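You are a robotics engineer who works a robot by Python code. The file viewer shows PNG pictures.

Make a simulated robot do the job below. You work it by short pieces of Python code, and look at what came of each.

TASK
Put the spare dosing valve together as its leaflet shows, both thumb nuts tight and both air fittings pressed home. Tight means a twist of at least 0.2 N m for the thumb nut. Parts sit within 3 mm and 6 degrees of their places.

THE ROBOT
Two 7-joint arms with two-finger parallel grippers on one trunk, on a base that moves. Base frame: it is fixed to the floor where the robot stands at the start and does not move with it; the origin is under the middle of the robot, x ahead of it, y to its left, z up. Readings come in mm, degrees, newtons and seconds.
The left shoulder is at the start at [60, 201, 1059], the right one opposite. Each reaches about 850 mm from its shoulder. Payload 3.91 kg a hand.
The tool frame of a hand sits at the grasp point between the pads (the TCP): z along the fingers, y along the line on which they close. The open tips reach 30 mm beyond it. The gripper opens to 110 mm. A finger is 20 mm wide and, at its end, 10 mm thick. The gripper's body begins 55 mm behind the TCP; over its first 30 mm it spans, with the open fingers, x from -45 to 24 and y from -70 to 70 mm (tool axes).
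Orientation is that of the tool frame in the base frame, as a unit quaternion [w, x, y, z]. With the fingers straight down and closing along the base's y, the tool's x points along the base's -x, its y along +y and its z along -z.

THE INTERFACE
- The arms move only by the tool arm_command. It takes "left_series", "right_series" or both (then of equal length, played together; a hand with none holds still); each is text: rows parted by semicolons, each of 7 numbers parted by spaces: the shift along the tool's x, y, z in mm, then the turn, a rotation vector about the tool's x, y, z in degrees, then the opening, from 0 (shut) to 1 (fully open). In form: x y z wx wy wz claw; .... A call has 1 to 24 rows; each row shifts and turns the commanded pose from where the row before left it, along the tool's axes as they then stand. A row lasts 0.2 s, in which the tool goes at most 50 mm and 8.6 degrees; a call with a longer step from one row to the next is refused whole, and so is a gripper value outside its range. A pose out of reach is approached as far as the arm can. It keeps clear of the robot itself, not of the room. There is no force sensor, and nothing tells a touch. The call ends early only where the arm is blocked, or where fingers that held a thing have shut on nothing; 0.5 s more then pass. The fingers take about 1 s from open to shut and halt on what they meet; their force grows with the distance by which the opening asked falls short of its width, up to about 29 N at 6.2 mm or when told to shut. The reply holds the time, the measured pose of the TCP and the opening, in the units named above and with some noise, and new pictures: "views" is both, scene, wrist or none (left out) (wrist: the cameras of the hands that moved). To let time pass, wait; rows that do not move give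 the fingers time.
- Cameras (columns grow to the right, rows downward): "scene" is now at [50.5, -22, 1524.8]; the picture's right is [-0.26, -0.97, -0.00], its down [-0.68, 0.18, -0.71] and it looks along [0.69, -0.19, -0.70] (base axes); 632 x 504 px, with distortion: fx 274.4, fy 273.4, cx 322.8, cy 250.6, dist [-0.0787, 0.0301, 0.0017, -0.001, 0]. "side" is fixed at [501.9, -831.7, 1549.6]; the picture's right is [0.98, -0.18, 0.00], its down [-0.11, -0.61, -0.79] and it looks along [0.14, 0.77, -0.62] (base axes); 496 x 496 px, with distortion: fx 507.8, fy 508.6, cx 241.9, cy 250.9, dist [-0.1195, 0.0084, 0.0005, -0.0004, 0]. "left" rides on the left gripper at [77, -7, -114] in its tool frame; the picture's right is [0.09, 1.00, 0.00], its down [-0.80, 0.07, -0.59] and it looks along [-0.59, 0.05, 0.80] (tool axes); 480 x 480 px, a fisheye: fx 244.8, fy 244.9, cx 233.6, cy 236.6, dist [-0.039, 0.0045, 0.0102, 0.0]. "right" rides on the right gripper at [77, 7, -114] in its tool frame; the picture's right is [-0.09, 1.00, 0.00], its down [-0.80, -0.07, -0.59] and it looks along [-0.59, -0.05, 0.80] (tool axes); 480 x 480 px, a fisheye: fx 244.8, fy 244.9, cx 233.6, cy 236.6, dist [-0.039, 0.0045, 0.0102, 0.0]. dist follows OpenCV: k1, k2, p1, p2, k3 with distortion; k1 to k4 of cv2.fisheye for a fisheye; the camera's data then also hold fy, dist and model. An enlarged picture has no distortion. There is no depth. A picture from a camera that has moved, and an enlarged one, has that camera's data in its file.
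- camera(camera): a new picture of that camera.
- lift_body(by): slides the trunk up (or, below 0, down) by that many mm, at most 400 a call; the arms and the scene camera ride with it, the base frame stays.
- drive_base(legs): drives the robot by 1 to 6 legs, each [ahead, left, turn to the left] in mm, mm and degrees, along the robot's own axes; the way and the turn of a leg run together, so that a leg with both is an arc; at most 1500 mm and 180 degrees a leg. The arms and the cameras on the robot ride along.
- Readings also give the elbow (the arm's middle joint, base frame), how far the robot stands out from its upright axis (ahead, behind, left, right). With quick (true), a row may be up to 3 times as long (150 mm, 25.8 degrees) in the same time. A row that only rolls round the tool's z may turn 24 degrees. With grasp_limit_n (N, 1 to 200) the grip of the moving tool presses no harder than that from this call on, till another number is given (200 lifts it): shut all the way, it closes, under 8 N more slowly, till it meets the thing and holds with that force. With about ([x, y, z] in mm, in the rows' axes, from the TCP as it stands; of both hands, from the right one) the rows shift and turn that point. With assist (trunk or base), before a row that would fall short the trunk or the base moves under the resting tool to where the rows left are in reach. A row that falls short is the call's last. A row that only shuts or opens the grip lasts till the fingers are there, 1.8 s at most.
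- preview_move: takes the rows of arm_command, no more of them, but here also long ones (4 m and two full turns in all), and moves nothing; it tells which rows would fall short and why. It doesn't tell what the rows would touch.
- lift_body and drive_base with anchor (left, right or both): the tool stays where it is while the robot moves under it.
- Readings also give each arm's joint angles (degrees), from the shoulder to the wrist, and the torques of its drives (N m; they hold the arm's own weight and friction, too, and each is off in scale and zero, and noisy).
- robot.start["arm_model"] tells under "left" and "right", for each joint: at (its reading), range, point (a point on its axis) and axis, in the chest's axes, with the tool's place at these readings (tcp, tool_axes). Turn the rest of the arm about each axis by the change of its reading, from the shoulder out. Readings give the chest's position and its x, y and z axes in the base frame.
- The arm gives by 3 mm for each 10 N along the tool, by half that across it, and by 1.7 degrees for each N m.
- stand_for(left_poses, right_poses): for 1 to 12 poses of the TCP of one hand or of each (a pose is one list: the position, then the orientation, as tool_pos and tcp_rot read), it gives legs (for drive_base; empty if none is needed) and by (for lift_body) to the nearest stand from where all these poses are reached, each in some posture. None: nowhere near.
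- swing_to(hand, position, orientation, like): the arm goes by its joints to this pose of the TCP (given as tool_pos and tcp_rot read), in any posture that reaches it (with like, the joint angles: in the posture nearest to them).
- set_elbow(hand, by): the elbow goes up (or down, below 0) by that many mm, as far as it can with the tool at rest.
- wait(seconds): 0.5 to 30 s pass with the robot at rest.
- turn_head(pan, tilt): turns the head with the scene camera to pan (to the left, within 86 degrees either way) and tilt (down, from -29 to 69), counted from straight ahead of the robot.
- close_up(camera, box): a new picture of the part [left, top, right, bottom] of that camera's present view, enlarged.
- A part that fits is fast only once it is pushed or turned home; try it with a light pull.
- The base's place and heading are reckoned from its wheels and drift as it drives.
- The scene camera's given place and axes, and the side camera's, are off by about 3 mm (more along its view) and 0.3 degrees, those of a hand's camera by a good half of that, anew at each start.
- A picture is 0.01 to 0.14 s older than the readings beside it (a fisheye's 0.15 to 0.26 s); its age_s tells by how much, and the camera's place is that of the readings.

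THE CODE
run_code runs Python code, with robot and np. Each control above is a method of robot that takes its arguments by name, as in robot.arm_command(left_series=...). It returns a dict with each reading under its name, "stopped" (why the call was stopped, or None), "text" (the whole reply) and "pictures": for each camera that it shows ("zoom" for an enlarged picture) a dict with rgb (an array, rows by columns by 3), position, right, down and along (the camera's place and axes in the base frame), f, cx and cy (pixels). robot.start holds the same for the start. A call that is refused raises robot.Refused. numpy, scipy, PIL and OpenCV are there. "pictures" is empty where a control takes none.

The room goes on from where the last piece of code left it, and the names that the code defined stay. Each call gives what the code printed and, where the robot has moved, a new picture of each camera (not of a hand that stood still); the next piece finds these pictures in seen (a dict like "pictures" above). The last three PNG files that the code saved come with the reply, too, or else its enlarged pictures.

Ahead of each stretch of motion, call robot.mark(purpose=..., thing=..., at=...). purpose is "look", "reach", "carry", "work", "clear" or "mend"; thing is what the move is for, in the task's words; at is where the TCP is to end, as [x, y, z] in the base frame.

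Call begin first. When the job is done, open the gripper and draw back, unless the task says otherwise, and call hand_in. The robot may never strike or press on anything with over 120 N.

Request:
begin()

```text
The code runs in /workdir/runs/start0.
t: 0.0
left_tool_pos: [305.4, 48.0, 1201.6]
left_tcp_rot: [-0.001, 0.0, 1.0, 0.0]
left_grip_width: 109.9
left_joint angles: [-48.7, 9.0, -1.7, 91.8, -13.3, 94.1, 47.8]
left_joint torques: [-2.04, -4.63, 1.77, -6.63, 0.0, 0.0, -0.01]
left_elbow: [96.3, 282.0, 1385.9]
right_tool_pos: [370.4, -247.0, 1185.4]
right_tcp_rot: [0.0, 0.0, 1.0, 0.0]
right_grip_width: 110.1
right_joint angles: [5.4, 1.0, 18.7, 90.9, -19.9, 92.6, 13.3]
right_joint torques: [-2.79, -4.45, 2.39, -4.36, -0.07, -0.03, 0.04]
right_elbow: [65.2, -319.4, 1376.3]
trunk travel left (down, up): [-503.0, 87.0]
robot x, y, heading: [2.0, 3.4, 0.1]
stands out: [416.0, 287.0, 353.0, 387.0]
chest position: [0.6, -1.1, 1059.9]
chest axes: [[1.0, 0.0, -0.0011], [0.0, 1.0, 0.0004], [0.0011, -0.0004, 1.0]]
head pan, tilt: [-15.1, 44.5]
at 0 s; pictures: scene, right, left, side
```

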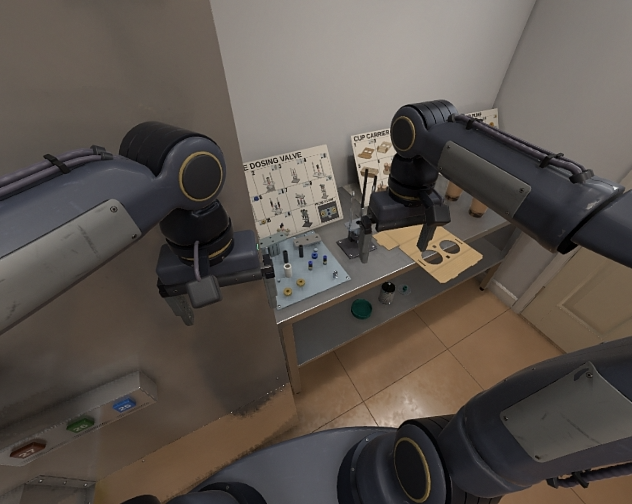

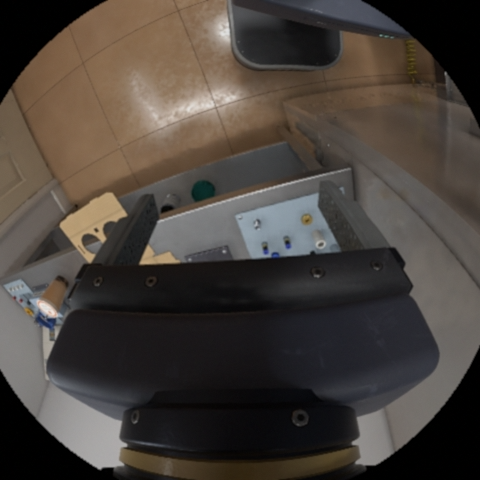

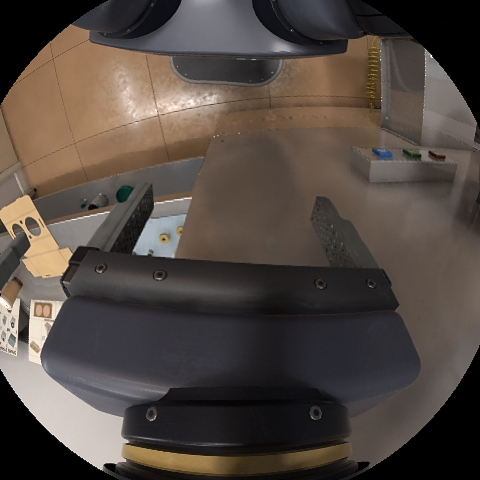

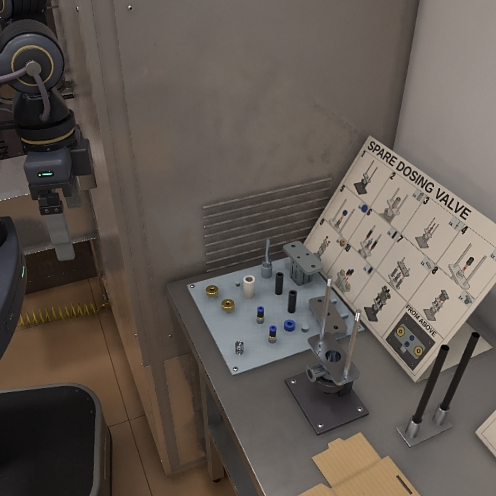

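```python
from PIL import Image
import cv2, os
def save(p,name):
    Image.fromarray(p['rgb'] if isinstance(p,dict) else p).save(name)
print(robot.start.keys())
print(robot.start['arm_model'])
r=robot.close_up(camera='scene',box=[240,138,350,248]); z1=r['pictures']['zoom']; print(z1['rgb'].shape, {k:v for k,v in z1.items() if k!='rgb'}); save(z1,'a.png')
r=robot.close_up(camera='side',box=[300,130,496,390]); z2=r['pictures']['zoom']; print(z2['rgb'].shape); save(z2,'b.png')
r=robot.close_up(camera='side',box=[180,225,390,435]); z3=r['pictures']['zoom']; save(z3,'c.png')
print(r['text'])
```

```text
dict_keys(['stopped', 'text', 't', 'left_tool_pos', 'left_tcp_rot', 'left_grip_width', 'left_joint angles', 'left_joint torques', 'left_elbow', 'right_tool_pos', 'right_tcp_rot', 'right_grip_width', 'right_joint angles', 'right_joint torques', 'right_elbow', 'trunk travel left (down, up)', 'robot x, y, heading', 'stands out', 'chest position', 'chest axes', 'head pan, tilt', 'pictures', 'arm_model'])
{'left': {'at': [-48.72, 8.97, -1.73, 91.78, -13.29, 94.07, 47.76], 'range': [[-129.0, 129.0], [-84.0, 118.0], [-147.0, 147.0], [2.0, 152.0], [-164.0, 164.0], [-115.0, 115.0], [-172.0, 172.0]], 'point': [[59.0, 146.6, -151.0], [58.9, 201.8, 0.2], [69.2, 225.0, 98.4], [93.3, 279.2, 327.4], [160.2, 205.5, 334.6], [302.5, 48.8, 349.9], [302.6, 48.8, 279.9]], 'axis': [[-0.001, 0.3433, 0.9392], [0.7518, 0.6196, -0.2257], [-0.1019, -0.229, -0.9681], [0.7318, 0.642, -0.2289], [-0.6704, 0.7385, -0.072], [0.7404, 0.6722, 0.0005], [-0.001, 0.0004, 1.0]], 'slides': [False, False, False, False, False, False, False], 'tcp': [302.7, 48.7, 144.9], 'tool_axes': [[-1.0, 0.0001, -0.001], [0.0001, 1.0, -0.0004], [0.001, -0.0004, -1.0]]}, 'right': {'at': [5.43, 1.03, 18.73, 90.93, -19.86, 92.65, 13.3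], 'range': [[-129.0, 129.0], [-84.0, 118.0], [-147.0, 147.0], [2.0, 152.0], [-164.0, 164.0], [-115.0, 115.0], [-172.0, 172.0]], 'point': [[59.0, -145.9, -150.8], [58.9, -201.0, 0.4], [60.6, -235.9, 95.6], [64.6, -317.3, 317.7], [161.7, -294.6, 322.5], [368.0, -246.3, 332.8], [368.2, -246.3, 262.8]], 'axis': [[0.001, 0.3425, -0.9395], [0.0943, 0.9353, 0.3411], [0.0169, -0.3441, 0.9388], [-0.2303, 0.9123, 0.3385], [0.9726, 0.2275, 0.0485], [-0.2277, 0.9737, -0.0008], [0.0025, -0.0002, -1.0]], 'slides': [False, False, False, False, False, False, False], 'tcp': [368.6, -246.4, 127.8], 'tool_axes': [[-1.0, 0.0024, -0.0025], [0.0024, 1.0, -0.0002], [0.0025, -0.0002, -1.0]]}}
(504, 632, 3) {'position': array([  50.5,  -22. , 1524.8]), 'right': array([-2.613e-01, -9.653e-01, -1.000e-04]), 'down': array([-0.6769,  0.1833, -0.7129]), 'along': array([ 0.6882, -0.1862, -0.7012]), 'f': 1227.2, 'cx': 442.8, 'cy': 516.1, 'age_s': 0.047}
(496, 496, 3)
2.30 times; it has an f, cx and cy of its own
at 0 s; pictures: a.png, b.png, c.png
```

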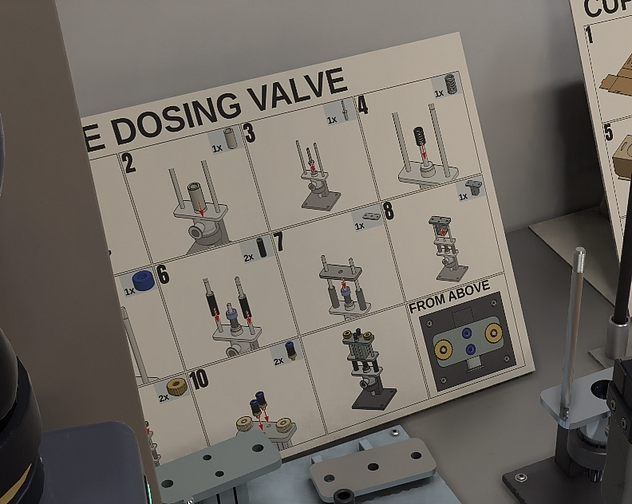

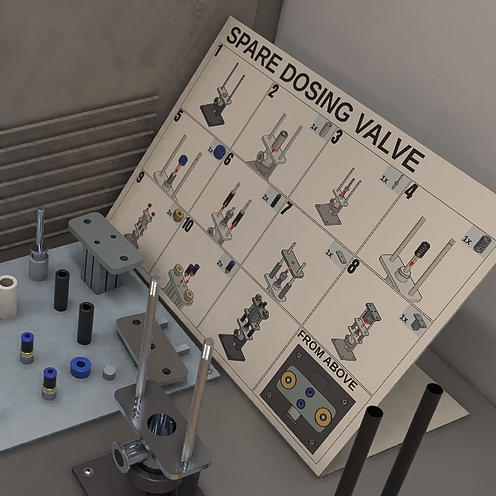

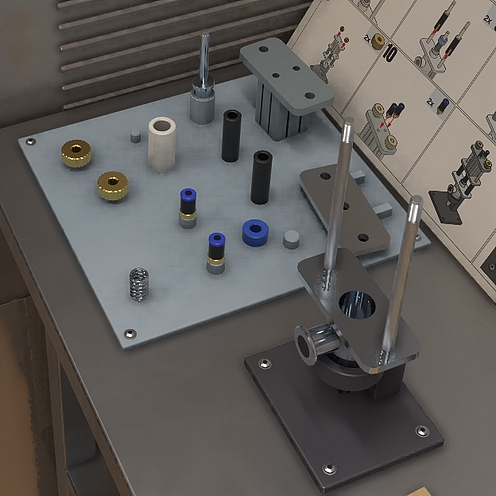

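```python
def zoom(cam,box):
    return robot.close_up(camera=cam,box=[int(round(b)) for b in box])['pictures']['zoom']
def tile(ims,n):
    ims=[i['rgb'] if isinstance(i,dict) else i for i in ims]
    h=max(i.shape[0] for i in ims); w=max(i.shape[1] for i in ims)
    ims=[np.pad(i,((0,h-i.shape[0]),(0,w-i.shape[1]),(0,0))) for i in ims]
    while len(ims)%n: ims.append(np.zeros_like(ims[0]))
    return np.vstack([np.hstack(ims[i:i+n]) for i in range(0,len(ims),n)])
def zc(cam,u,v,s): return zoom(cam,[u-s,v-s,u+s,v+s])
ims=[zc('side',u,v,28) for u,v in [(367,178),(397,202),(430,232),(470,266),(343,210),(372,236)]]
save(tile(ims,3),'a.png')
ims=[zc('side',u,v,28) for u,v in [(403,268),(442,300),(325,242),(348,273),(378,302),(413,338)]]
save(tile(ims,3),'b.png')
ims=[zc('scene',u,v,15) for u,v in [(270,177),(293,173),(317,167),(277,203),(301,197),(324,190)]]
save(tile(ims,3),'c.png')
```

```text
Traceback (most recent call last):
  File "code2", line 11, in <module>
    ims=[zc('side',u,v,28) for u,v in [(367,178),(397,202),(430,232),(470,266),(343,210),(372,236)]]
         ~~^^^^^^^^^^^^^^^
  File "code2", line 10, in zc
    def zc(cam,u,v,s): return zoom(cam,[u-s,v-s,u+s,v+s])
                              ~~~~^^^^^^^^^^^^^^^^^^^^^^^
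  File "code2", line 3, in zoom
    return robot.close_up(camera=cam,box=[int(round(b)) for b in box])['pictures']['zoom']
           ~~~~~~~~~~~~~~^^^^^^^^^^^^^^^^^^^^^^^^^^^^^^^^^^^^^^^^^^^^^
Refused: 498 is not a number from 0 to 496
at 0 s; pictures: 005_zoom.png, 006_zoom.png, 007_zoom.png
```

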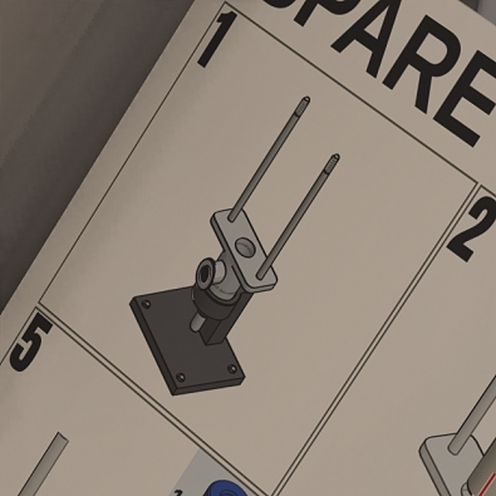

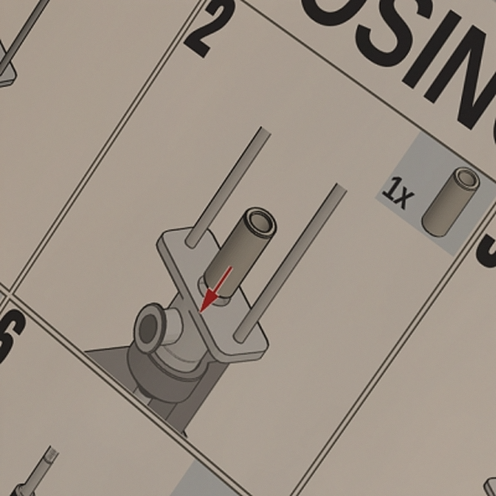

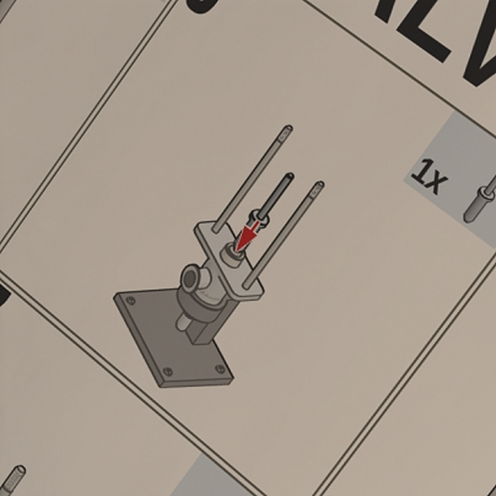

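```python
SZ={'side':(496,496),'scene':(632,504),'left':(480,480),'right':(480,480)}
def zc(cam,u,v,s):
    W,H=SZ[cam]; u=min(max(u,s),W-s); v=min(max(v,s),H-s)
    return zoom(cam,[u-s,v-s,u+s,v+s])
ims=[zc('side',u,v,32) for u,v in [(440,225),(470,260),(347,212),(372,236)]]
save(tile(ims,2),'a.png')
ims=[zc('side',u,v,32) for u,v in [(403,268),(446,300),(328,242),(350,273)]]
save(tile(ims,2),'b.png')
ims=[zc('side',u,v,32) for u,v in [(378,302),(413,338)]]+[zc('scene',u,v,20) for u,v in [(305,217),(327,212)]]
save(tile(ims,2),'c.png')
```

```text
at 0 s; pictures: a.png, b.png, c.png
```

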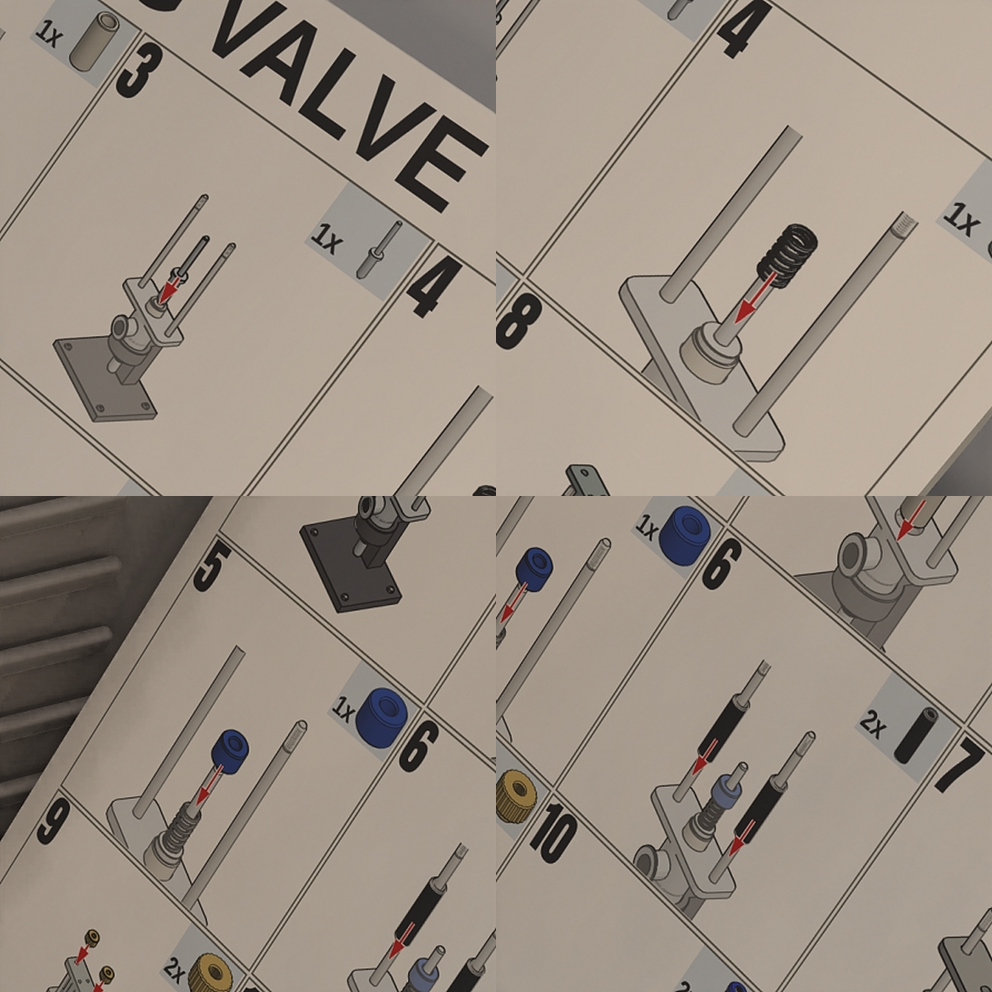

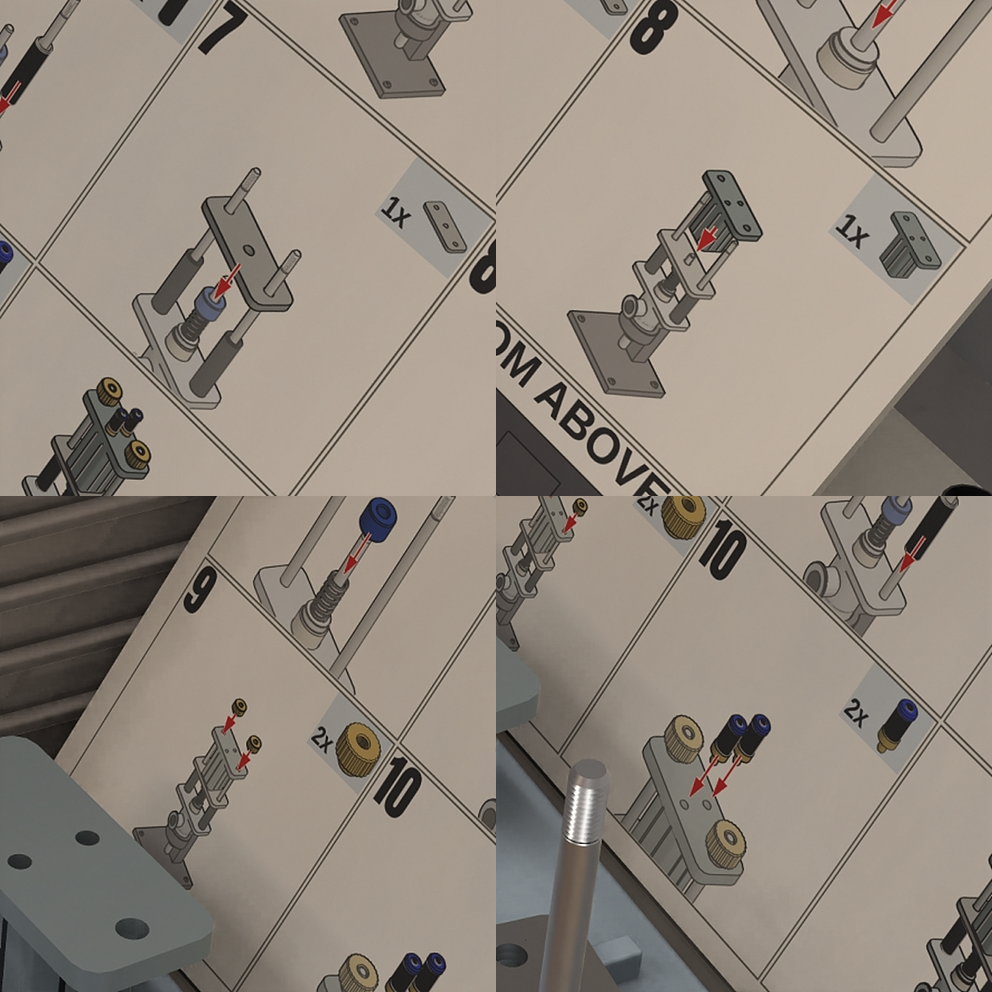

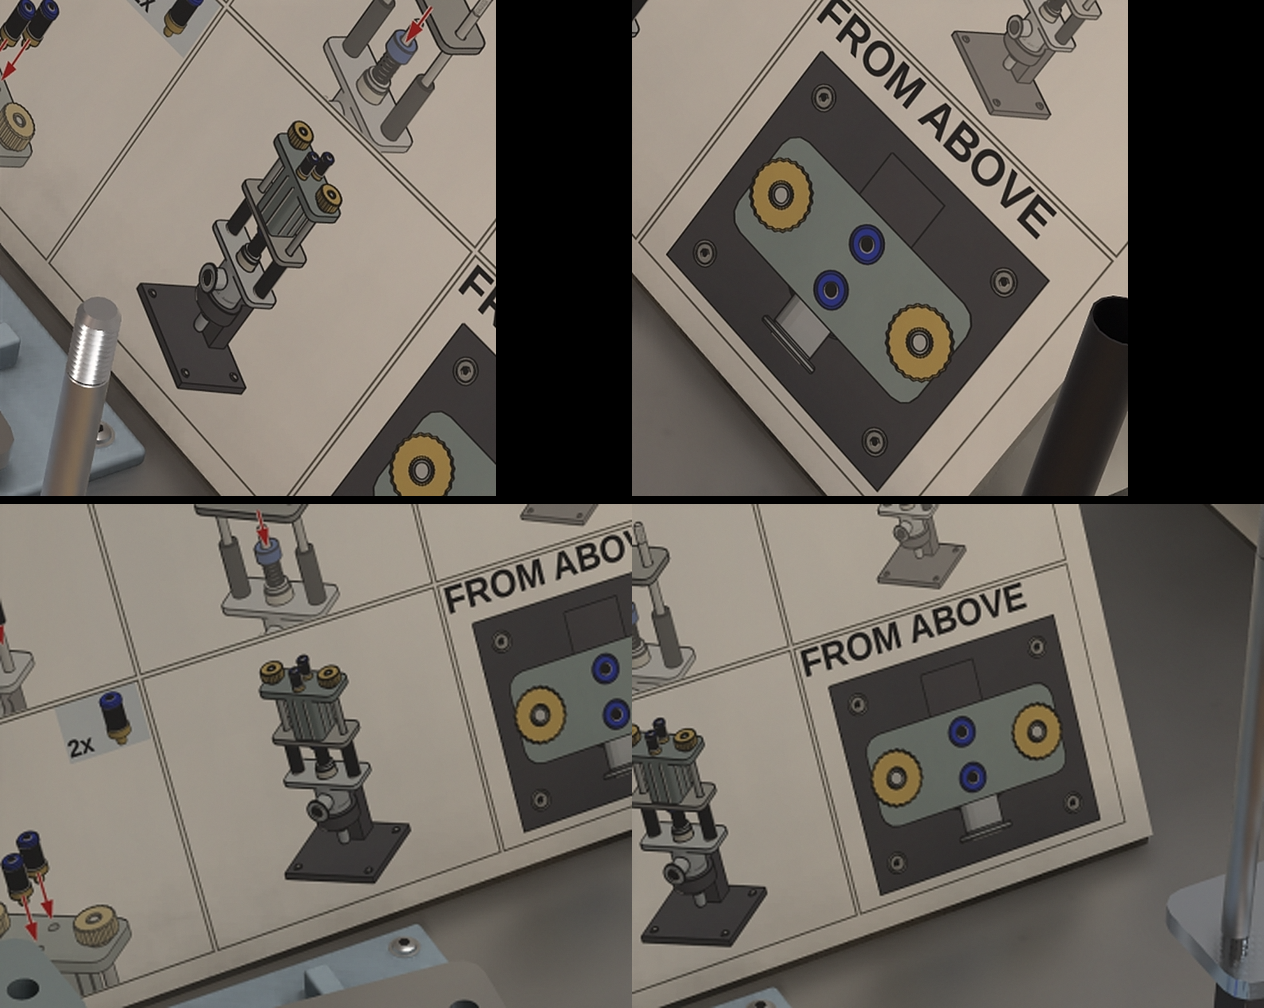

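```python
S={}
S['a']=zc('side',230,295,40); S['b']=zc('side',285,270,40); S['c']=zc('side',265,330,40); S['d']=zc('side',320,315,40); S['e']=zc('side',332,360,42); S['f']=zc('side',328,400,45)
save(tile([S[k] for k in 'abcd'],2),'a.png')
save(tile([S[k] for k in 'ef'],2),'b.png')
C={}
C['a']=zoom('scene',[262,240,352,312]); C['b']=zoom('scene',[255,220,345,292]);C['c']=zoom('scene',[305,185,405,265])
save(tile([C[k] for k in 'abc'],2),'c.png')
for k in S: print(k,S[k]['f'])
for k in C: print(k,C[k]['f'])
```

```text
a 3133.7
b 3130.3
c 3113.3
d 3096.4
e 2907.8
f 2669.3
a 1904.5
b 1904.5
c 1703.6
at 0 s; pictures: a.png, b.png, c.png
```

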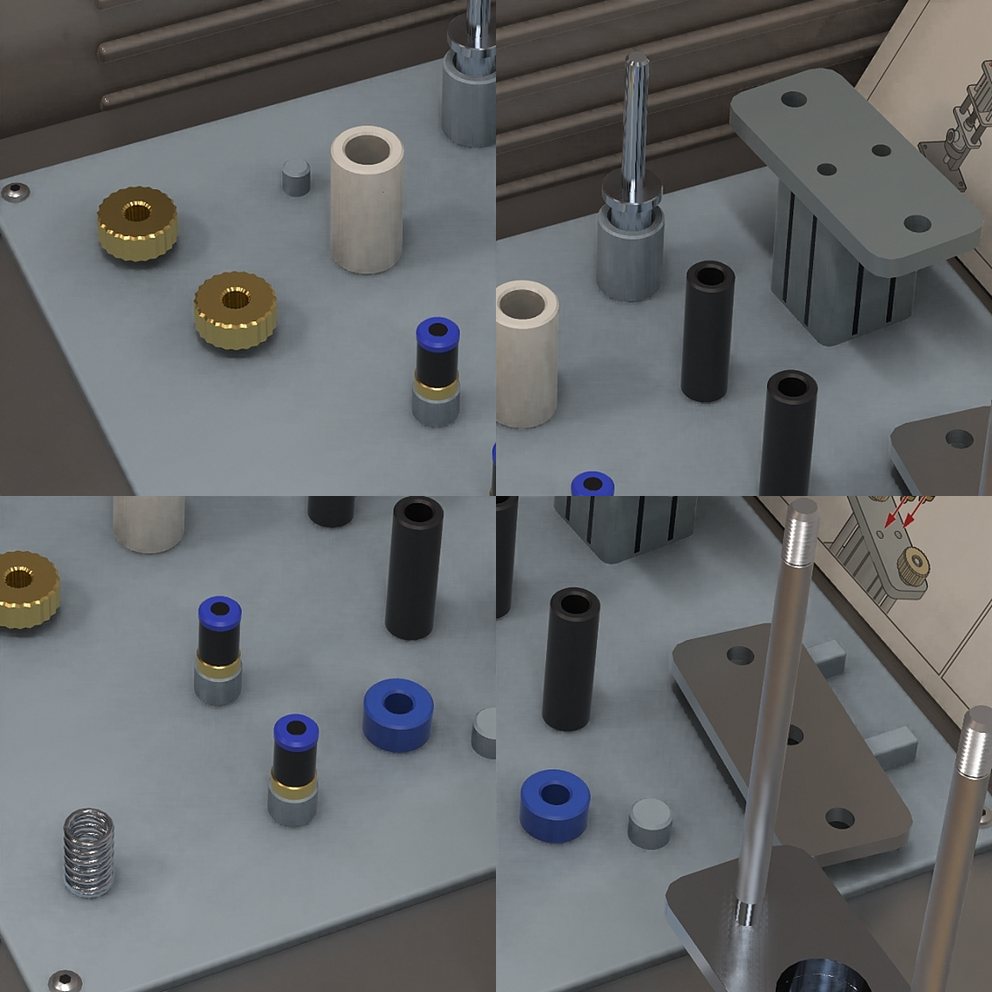

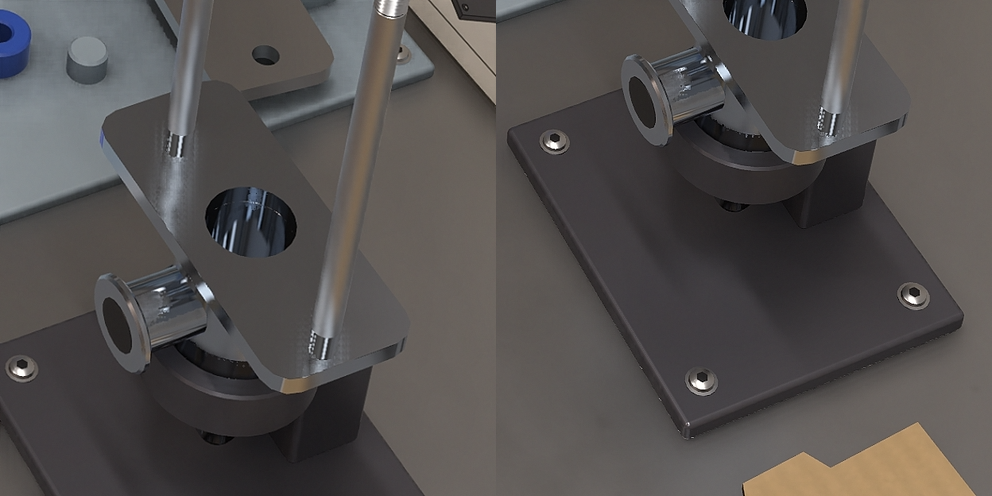

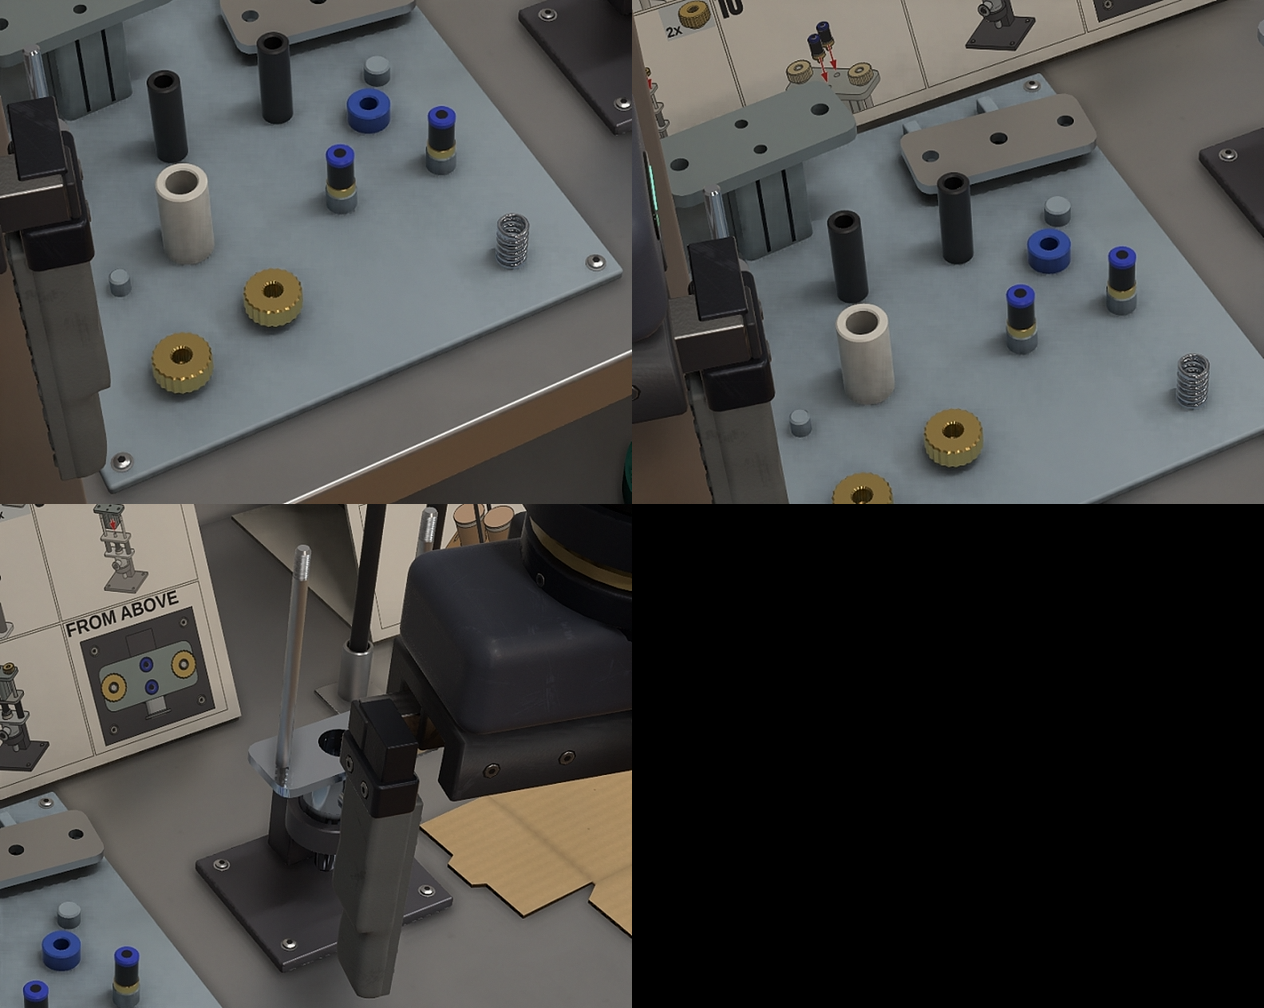

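```python
np.set_printoptions(precision=2,suppress=True,linewidth=160)
def ray(p,u,v):
    d=np.array(p['right'])*(u-p['cx'])/p['f']+np.array(p['down'])*(v-p['cy'])/p['f']+np.array(p['along'])
    return np.array(p['position'],float),d/np.linalg.norm(d)
def tri(*rs):
    A=np.zeros((3,3));b=np.zeros(3)
    for o,d in rs:
        M=np.eye(3)-np.outer(d,d);A+=M;b+=M@o
    x=np.linalg.solve(A,b)
    return x,[round(float(np.linalg.norm(np.cross(x-o,d))),2) for o,d in rs]
def proj(p,X):
    X=np.asarray(X,float)-p['position']; z=X@p['along']
    return np.stack([p['cx']+p['f']*(X@p['right'])/z,p['cy']+p['f']*(X@p['down'])/z],-1)
def onz(p,u,v,z):
    o,d=ray(p,u,v); return o+d*(z-o[2])/d[2]
F={
'screwFL':(('a',15,192),('a',122,461)),
'screwFR':(('c',65,981-496),('a',596,261)),
'nut1':(('a',137,211),('a',182,354)),
'nut2':(('a',235,298),('a',273,289)),
'sleeve':(('a',367,149),('a',181,181)),
'peg1':(('a',296,168),('a',119,276)),
'peg2':(('d',650-496,815-496),('a',377,65)),
'fit1':(('c',220,608-496),('a',340,153)),
'fit2':(('c',296,727-496),('a',442,115)),
'ring':(('c',398,702-496),('a',369,103)),
'spring':(('c',89,824-496),('a',513,222)),
'sp1':(('b',711-496,275),('a',163,80)),
'sp2':(('b',792-496,386),('a',273,42)),
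'needle':(('b',637-496,58),('b',712-632,188)),
'cylL':(('b',794-496,99),('b',680-632,163)),
'cylR':(('b',917-496,223),('b',819-632,109)),
'cylF':(('b',827-496,169),('b',760-632,149)),
'cylB':(('b',882-496,150),('b',741-632,124)),
'plL':(('d',740-496,655-496),('b',930-632,156)),
'plC':(('d',790-496,735-496),('b',998-632,138)),
'plR':(('d',840-496,818-496),('b',1065-632,120)),
'rodL':(('d',803-496,507-496),('c',304,549-504)),
'rodR':(('d',980-496,714-496),('c',431,511-504)),
'bsFL':(('f',554-496,140),('c',290,944-504)),
'bsFR':(('f',702-496,380),('c',427,890-504)),
'rodLb':(('e',177,146),('c',283,773-504)),
}
P0={}
for k,(s,c) in F.items():
    x,e=tri(ray(S[s[0]],*s[1:]),ray(C[c[0]],*c[1:])); P0[k]=x; print(k,x,e)
for a,b in [('cylL','cylR'),('plL','plR'),('rodL','rodR'),('cylF','cylB'),('screwFL','screwFR'),('bsFL','bsFR')]:
    d=P0[a]-P0[b]; print(a,b,np.linalg.norm(d),np.degrees(np.arctan2(d[1],d[0])))
```

```text
screwFL [541.03 -18.55 820.88] [2.3, 2.3]
screwFR [ 594.54 -254.23  821.65] [1.6, 1.6]
nut1 [579.47 -53.03 836.71] [2.09, 2.09]
nut2 [ 605.45 -100.02  836.56] [2.08, 2.08]
sleeve [655.04 -68.59 866.57] [2.34, 2.34]
peg1 [637.31 -32.75 829.53] [2.38, 2.38]
peg2 [ 743.49 -184.06  829.47] [2.27, 2.27]
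fit1 [ 662.67 -145.77  856.88] [1.8, 1.8]
fit2 [ 674.74 -199.73  856.77] [1.61, 1.61]
ring [ 715.06 -172.58  832.51] [1.9, 1.9]
spring [ 608.55 -216.43  845.34] [1.96, 1.96]
sp1 [718.15 -71.18 871.7 ] [2.34, 2.34]
sp2 [ 730.78 -128.33  871.63] [2.17, 2.17]
needle [704.33 -12.95 920.59] [2.46, 2.46]
cylL [764.6    0.63 885.02] [2.72, 2.72]
cylR [787.66 -71.56 884.41] [2.46, 2.46]
cylF [765.73 -38.6  884.31] [2.4, 2.4]
cylB [786.91 -31.88 884.26] [2.35, 2.35]
plL [ 790.07 -126.12  836.82] [2.33, 2.33]
plC [ 795.16 -164.21  836.3 ] [2.27, 2.27]
plR [ 799.18 -202.34  836.87] [2.29, 2.29]
rodL [ 728.24 -304.04 1063.27] [1.48, 1.48]
rodR [ 744.8  -378.32 1063.53] [1.23, 1.23]
bsFL [ 689.58 -301.76  823.67] [1.54, 1.54]
bsFR [ 711.44 -395.95  823.22] [1.55, 1.55]
rodLb [ 728.75 -304.3   919.02] [1.98, 1.98]
cylL cylR 75.77943863379996 107.71336380014023
plL plR 76.75864462574646 96.8170862829818
rodL rodR 76.09931111465089 102.56855599079977
cylF cylB 22.22193302257795 -162.37843295884616
screwFL screwFR 241.68024674952386 102.79140609940595
bsFL bsFR 96.69060794572138 103.0660236310613
at 0 s; pictures: none, as the robot has not moved
```

```python
A1=zoom('side',[0,0,496,496]); A2=zoom('scene',[0,0,632,504])
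save(cv2.resize(A1['rgb'],None,fx=2,fy=2,interpolation=cv2.INTER_CUBIC),'a.png')
save(cv2.resize(A2['rgb'],None,fx=2,fy=2,interpolation=cv2.INTER_CUBIC),'b.png')
G1=zoom('side',[0,130,140,270]);G2=zoom('scene',[345,170,465,270]);G3=zoom('scene',[140,210,290,330]);G4=zoom('side',[0,0,170,170])
save(tile([G1,G2,G4,G3],2),'c.png')
print({k:v for k,v in A1.items() if k!='rgb'});print({k:v for k,v in A2.items() if k!='rgb'})
print({k:v for k,v in robot.start['pictures']['right'].items() if k!='rgb'})
```

```text
{'position': array([ 501.9, -831.7, 1549.6]), 'right': array([ 0.98, -0.18,  0.  ]), 'down': array([-0.11, -0.61, -0.79]), 'along': array([ 0.14,  0.77, -0.62]), 'f': 475.4, 'cx': 241.1, 'cy': 251.3, 'age_s': 0.049}
{'position': array([  50.5,  -22. , 1524.8]), 'right': array([-0.26, -0.97, -0.  ]), 'down': array([-0.68,  0.18, -0.71]), 'along': array([ 0.69, -0.19, -0.7 ]), 'f': 260.5, 'cx': 321.3, 'cy': 252.0, 'age_s': 0.047}
{'position': array([ 294.8, -240.6, 1299.4]), 'right': array([0.09, 1.  , 0.  ]), 'down': array([ 0.8 , -0.07,  0.59]), 'along': array([ 0.59, -0.05, -0.8 ]), 'f': 244.8, 'cx': 233.6, 'cy': 236.6, 'fy': 244.9, 'dist': array([-0.04,  0.  ,  0.01,  0.  ]), 'model': 'fisheye', 'age_s': 0.23}
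at 0 s; pictures: a.png, b.png, c.png
```

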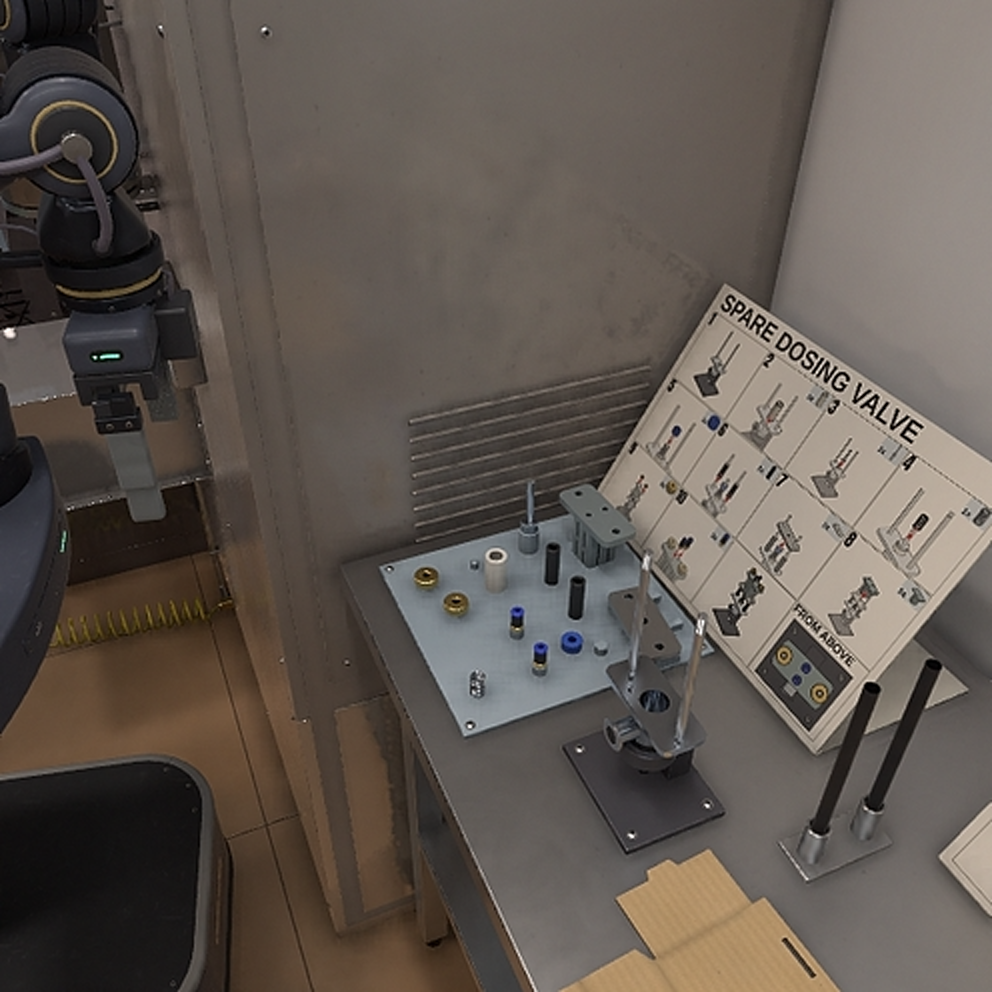

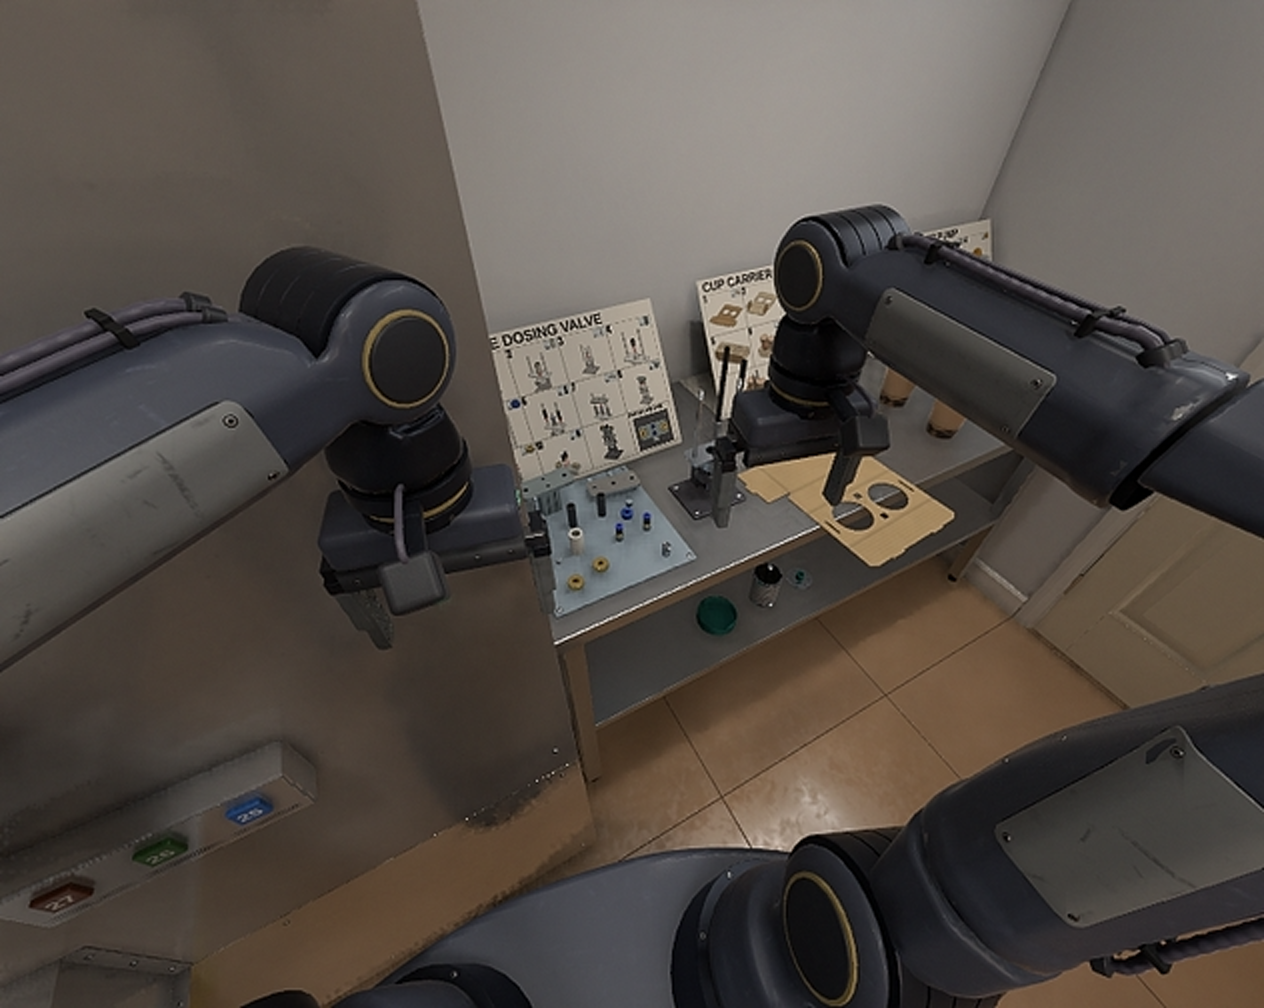

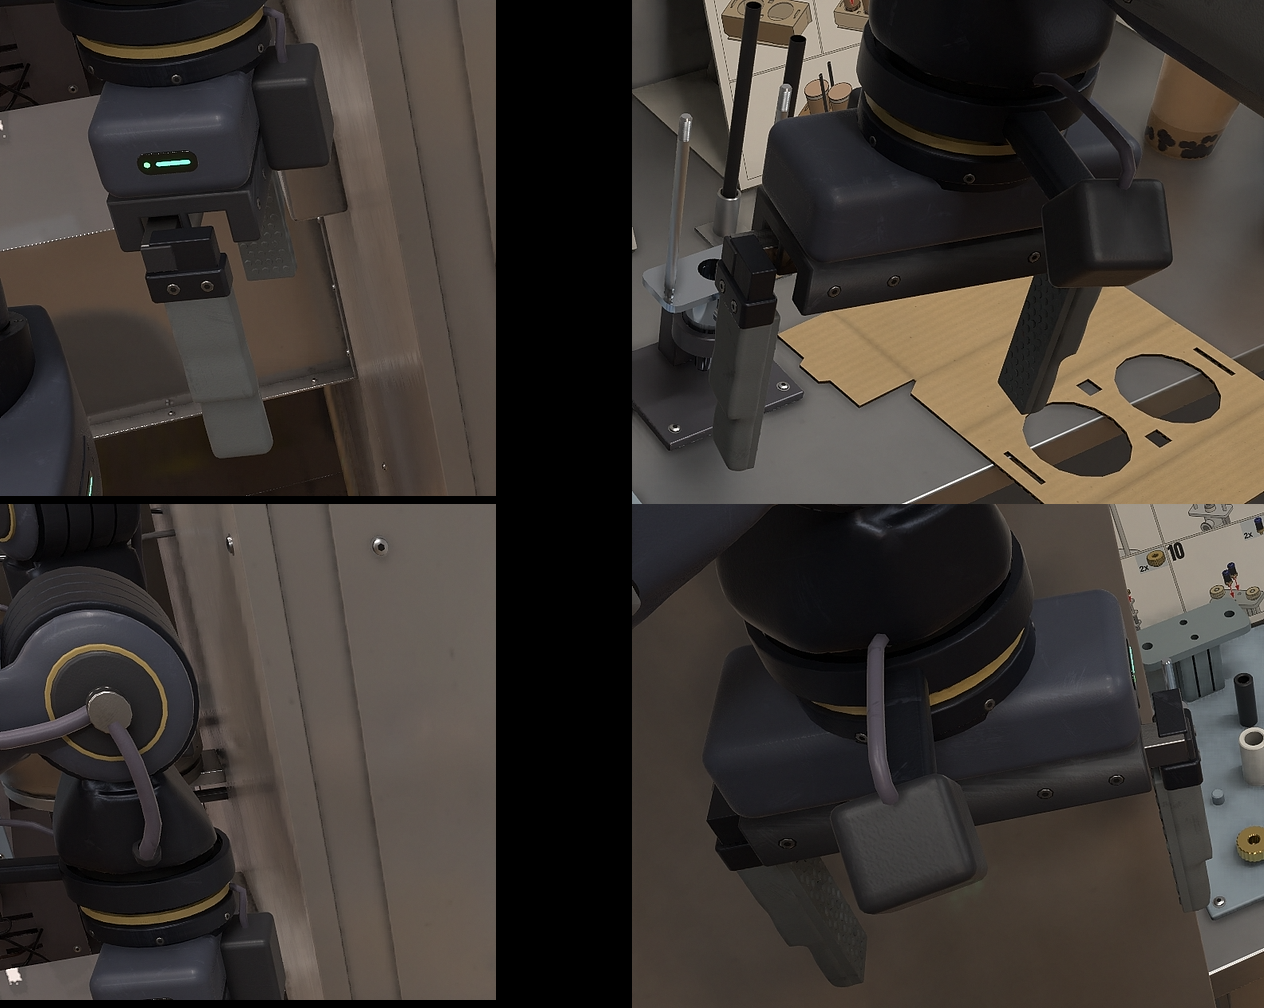

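```python
ang=np.radians(12.8); ed=np.array([np.cos(ang),np.sin(ang),0]); el=np.array([-np.sin(ang),np.cos(ang),0]); ez=np.array([0,0,1.])
def T(x): return np.array([x@ed,x@el,x[2]])
def show(n,x): print(n,x,'table frame',T(x))
show('machine corner floor side',onz(A1,338/2,935/2,0)); show('machine corner floor scene',onz(A2,596/2,840/2,0))
show('table corner side',onz(A1,342/2,566/2,815)); show('table edge side',onz(A1,533/2,985/2,815))
show('table corner scene',onz(A2,556/2,643/2,815)); show('table edge scene',onz(A2,810/2,533/2,815))
show('card corner',onz(A2,872/2,567/2,817));show('card corner2',onz(A2,955/2,515/2,817))
show('wall right floor',onz(A2,1020/2,622/2,0));show('wall right floor2',onz(A2,1125/2,712/2,0))
show('leaflet TR',tri(ray(A2,651/2,299/2),ray(A1,1040/2,497/2))[0])
show('leaflet BR',onz(A1,815/2,752/2,817))
x,e=tri(ray(A1,872/2,688/2),ray(G2,797-632,38)); show('straw1',x);print(e)
x,e=tri(ray(A1,933/2,663/2),ray(G2,752-632,5)); show('straw2',x);print(e)
x,e=tri(ray(A1,347/2,661/2),ray(A2,555/2,750/2)); show('screw',x);print(e)
show('base front',onz(A1,215/2,830/2,300))
for k in P0: print(k,T(P0[k]))
# machine edge ray in scene
for uv in [(416,0),(490,330),(560,700)]:
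    o,d=ray(A2,uv[0]/2,uv[1]/2); show('edge',o+d*(470-o@ed)/(d@ed))
```

```text
machine corner floor side [405.95  -0.39   0.  ] table frame [395.78 -90.32   0.  ]
machine corner floor scene [411.73   2.1    0.  ] table frame [401.96 -89.17   0.  ]
table corner side [486.55  -0.54 815.  ] table frame [ 474.34 -108.32  815.  ]
table edge side [ 599.94 -502.83  815.  ] table frame [ 473.63 -623.25  815.  ]
table corner scene [489.29  -3.56 815.  ] table frame [ 476.34 -111.87  815.  ]
table edge scene [ 593.27 -487.74  815.  ] table frame [ 470.47 -607.06  815.  ]
card corner [ 492.1  -551.48  817.  ] table frame [ 357.69 -646.8   817.  ]
card corner2 [ 561.58 -774.1   817.  ] table frame [ 376.13 -879.28  817.  ]
wall right floor [  661.33 -1513.55     0.  ] table frame [  309.57 -1622.46     0.  ]
wall right floor2 [  322.73 -1579.12     0.  ] table frame [  -35.14 -1611.38     0.  ]
leaflet TR [1054.64 -312.15 1078.39] table frame [ 959.27 -538.04 1078.39]
leaflet BR [ 905.63 -340.99  817.  ] table frame [ 807.57 -533.16  817.  ]
straw1 [ 854.59 -437.64 1030.01] table frame [ 736.4  -616.1  1030.01]
[1.89, 1.89]
straw2 [ 909.38 -424.11 1030.32] table frame [ 792.82 -615.05 1030.32]
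[1.52, 1.52]
screw [452.91  47.1  582.51] table frame [452.09 -54.41 582.51]
[28.37, 28.37]
base front [254.88  30.62 300.  ] table frame [255.33 -26.61 300.  ]
screwFL [ 523.48 -137.95  820.88]
screwFR [ 523.44 -379.63  821.65]
nut1 [ 553.32 -180.09  836.71]
nut2 [ 568.25 -231.67  836.56]
sleeve [ 623.57 -212.01  866.57]
peg1 [ 614.21 -173.13  829.53]
peg2 [ 684.23 -344.21  829.47]
fit1 [ 613.9  -288.96  856.88]
fit2 [ 613.72 -344.25  856.77]
ring [ 659.05 -326.71  832.51]
spring [ 545.47 -345.88  845.34]
sp1 [ 684.54 -228.52  871.7 ]
sp2 [ 684.19 -287.04  871.63]
needle [ 683.96 -168.67  920.59]
cylL [ 745.74 -168.79  885.02]
cylR [ 752.23 -244.28  884.41]
cylF [ 738.15 -207.29  884.31]
cylB [ 760.3  -205.42  884.26]
plL [ 742.5  -298.03  836.82]
plC [ 739.02 -336.3   836.3 ]
plR [ 734.49 -374.37  836.87]
rodL [ 642.78 -457.83 1063.27]
rodR [ 642.47 -533.93 1063.53]
bsFL [ 605.58 -447.04  823.67]
bsFR [ 606.03 -543.73  823.22]
rodLb [ 643.22 -458.19  919.02]
edge [ 483.17   -5.27 1521.38] table frame [ 470.   -112.19 1521.38]
edge [ 483.47   -6.57 1322.44] table frame [ 470.   -113.52 1322.44]
edge [479.63  10.34 649.  ] table frame [470.   -96.18 649.  ]
at 0 s; pictures: none, as the robot has not moved
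```

```python
from scipy.spatial.transform import Rotation as Ro, Slerp
from scipy.optimize import least_squares
AM=robot.start['arm_model']
def fk(q,side='right',full=False):
    m=AM[side]; R=np.eye(3); t=np.zeros(3); pts=[]
    for i in range(7):
        p=np.array(m['point'][i]); a=np.array(m['axis'][i]); a=a/np.linalg.norm(a)
        pts.append(R@p+t)
        Ri=Ro.from_rotvec(a*np.radians(q[i]-m['at'][i])).as_matrix()
        t=R@(p-Ri@p)+t; R=R@Ri
    P=R@np.array(m['tcp'])+t; Rt=R@np.array(m['tool_axes']).T
    return (P,Rt,pts) if full else (P,Rt)
def Rz(d): return Ro.from_euler('z',d,degrees=True).as_matrix()
def Ry(d): return Ro.from_euler('y',d,degrees=True).as_matrix()
R0=np.diag([-1.,1,-1])
def ori(yaw,tilt,roll=0): return Rz(yaw)@Ry(-tilt)@Rz(roll)@R0
def ik(P,R,q0,w=0.02):
    rg=np.array(AM['right']['range'],float); rg[6]=[-400,400]
    def f(q):
        p,r=fk(q)
        return np.r_[(p-P),3*np.degrees(Ro.from_matrix(r@R.T).as_rotvec()),w*(q[2]-10)*3,0.002*(q-q0)]
    s=least_squares(f,np.clip(q0,rg[:,0]+1,rg[:,1]-1),bounds=(rg[:,0],rg[:,1]))
    return s.x,np.linalg.norm(s.fun[:6])
def test(D,L,h,zc_=1060,roll=180):
    Rb=Rz(h); tb=np.array([D,L,zc_])
    for n,g,R in [('sleeve',(624,-212,858),ori(20,40,roll)),('needle',(684,-169,905),ori(25,40,roll)),('spring',(545,-346,838),ori(0,40,roll)),('valve lo',(642,-496,930),ori(0,40,roll)),('valve hi',(642,-458,1115),ori(0,40,roll)),('valve hi2',(642,-534,1115),ori(0,40,roll)),
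                  ('plate',(739,-336,835),ori(84,0)),('cyl',(749,-206,878),ori(95,0)),('cyl hi',(642,-496,1075),ori(90,0)),('nut',(553,-180,832),ori(90,0))]:
        P=np.array(g)-20*R[:,2]
        q0=np.array(AM['right']['at']); q0[6]=(-roll if R[2,2]>-0.99 else -80)
        q,e=ik(Rb.T@(P-tb),Rb.T@R,q0); pts=fk(q,full=True)[2]
        print(n.ljust(10),q.round(0),round(e,1),'elbow',(Rb@pts[3]+tb).round(0))
test(40,-330,35); print(); test(40,-330,35,roll=0)
```

```text
sleeve     [  10.   41.   10.  115. -125.   35.  -58.] 0.0 elbow [ 453. -436. 1287.]
needle     [   8.   41.   10.  100. -100.   26.  -90.] 0.0 elbow [ 449. -432. 1291.]
spring     [  18.   37.   10.  138. -135.   54.  -30.] 0.0 elbow [ 450. -473. 1291.]
valve lo   [  47.   11.   10.  125. -130.   14.  -64.] 0.0 elbow [ 330. -565. 1356.]
valve hi   [  29.   -9.   10.  110.  -41.   36. -146.] 0.0 elbow [ 219. -561. 1383.]
valve hi2  [  47.  -12.   10.  109.  -17.   31. -177.] 0.0 elbow [ 202. -542. 1388.]
plate      [ 26.  52.  10.  65. -31.  60. -54.] 0.0 elbow [ 504. -471. 1215.]
cyl        [ 12.  62.  10.  44. -30.  74. -59.] 0.0 elbow [ 507. -383. 1188.]
cyl hi     [ 36.  13.  10.  79. -20.  80. -79.] 0.0 elbow [ 340. -553. 1356.]
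nut        [  4.  48.  10.  93. -39.  48. -23.] 0.0 elbow [ 462. -392. 1267.]

sleeve     [  10.   41.   10.  115. -125.   35.  122.] 0.0 elbow [ 454. -436. 1287.]
needle     [   8.   41.   10.  100. -100.   26.   90.] 0.0 elbow [ 449. -432. 1291.]
spring     [  18.   37.   10.  138. -135.   54.  150.] 0.0 elbow [ 450. -473. 1291.]
valve lo   [  47.   11.   10.  125. -130.   14.  117.] 0.0 elbow [ 330. -565. 1356.]
valve hi   [ 29.  -9.  10. 110. -41.  36.  34.] 0.0 elbow [ 219. -561. 1383.]
valve hi2  [ 47. -12.  10. 109. -17.  31.   3.] 0.0 elbow [ 202. -542. 1388.]
plate      [ 26.  52.  10.  65. -31.  60. -54.] 0.0 elbow [ 504. -471. 1215.]
cyl        [ 12.  62.  10.  44. -30.  74. -59.] 0.0 elbow [ 507. -383. 1188.]
cyl hi     [ 36.  13.  10.  79. -20.  80. -79.] 0.0 elbow [ 340. -553. 1356.]
nut        [  4.  48.  10.  93. -39.  48. -23.] 0.0 elbow [ 462. -392. 1267.]
at 0 s; pictures: none, as the robot has not moved
```

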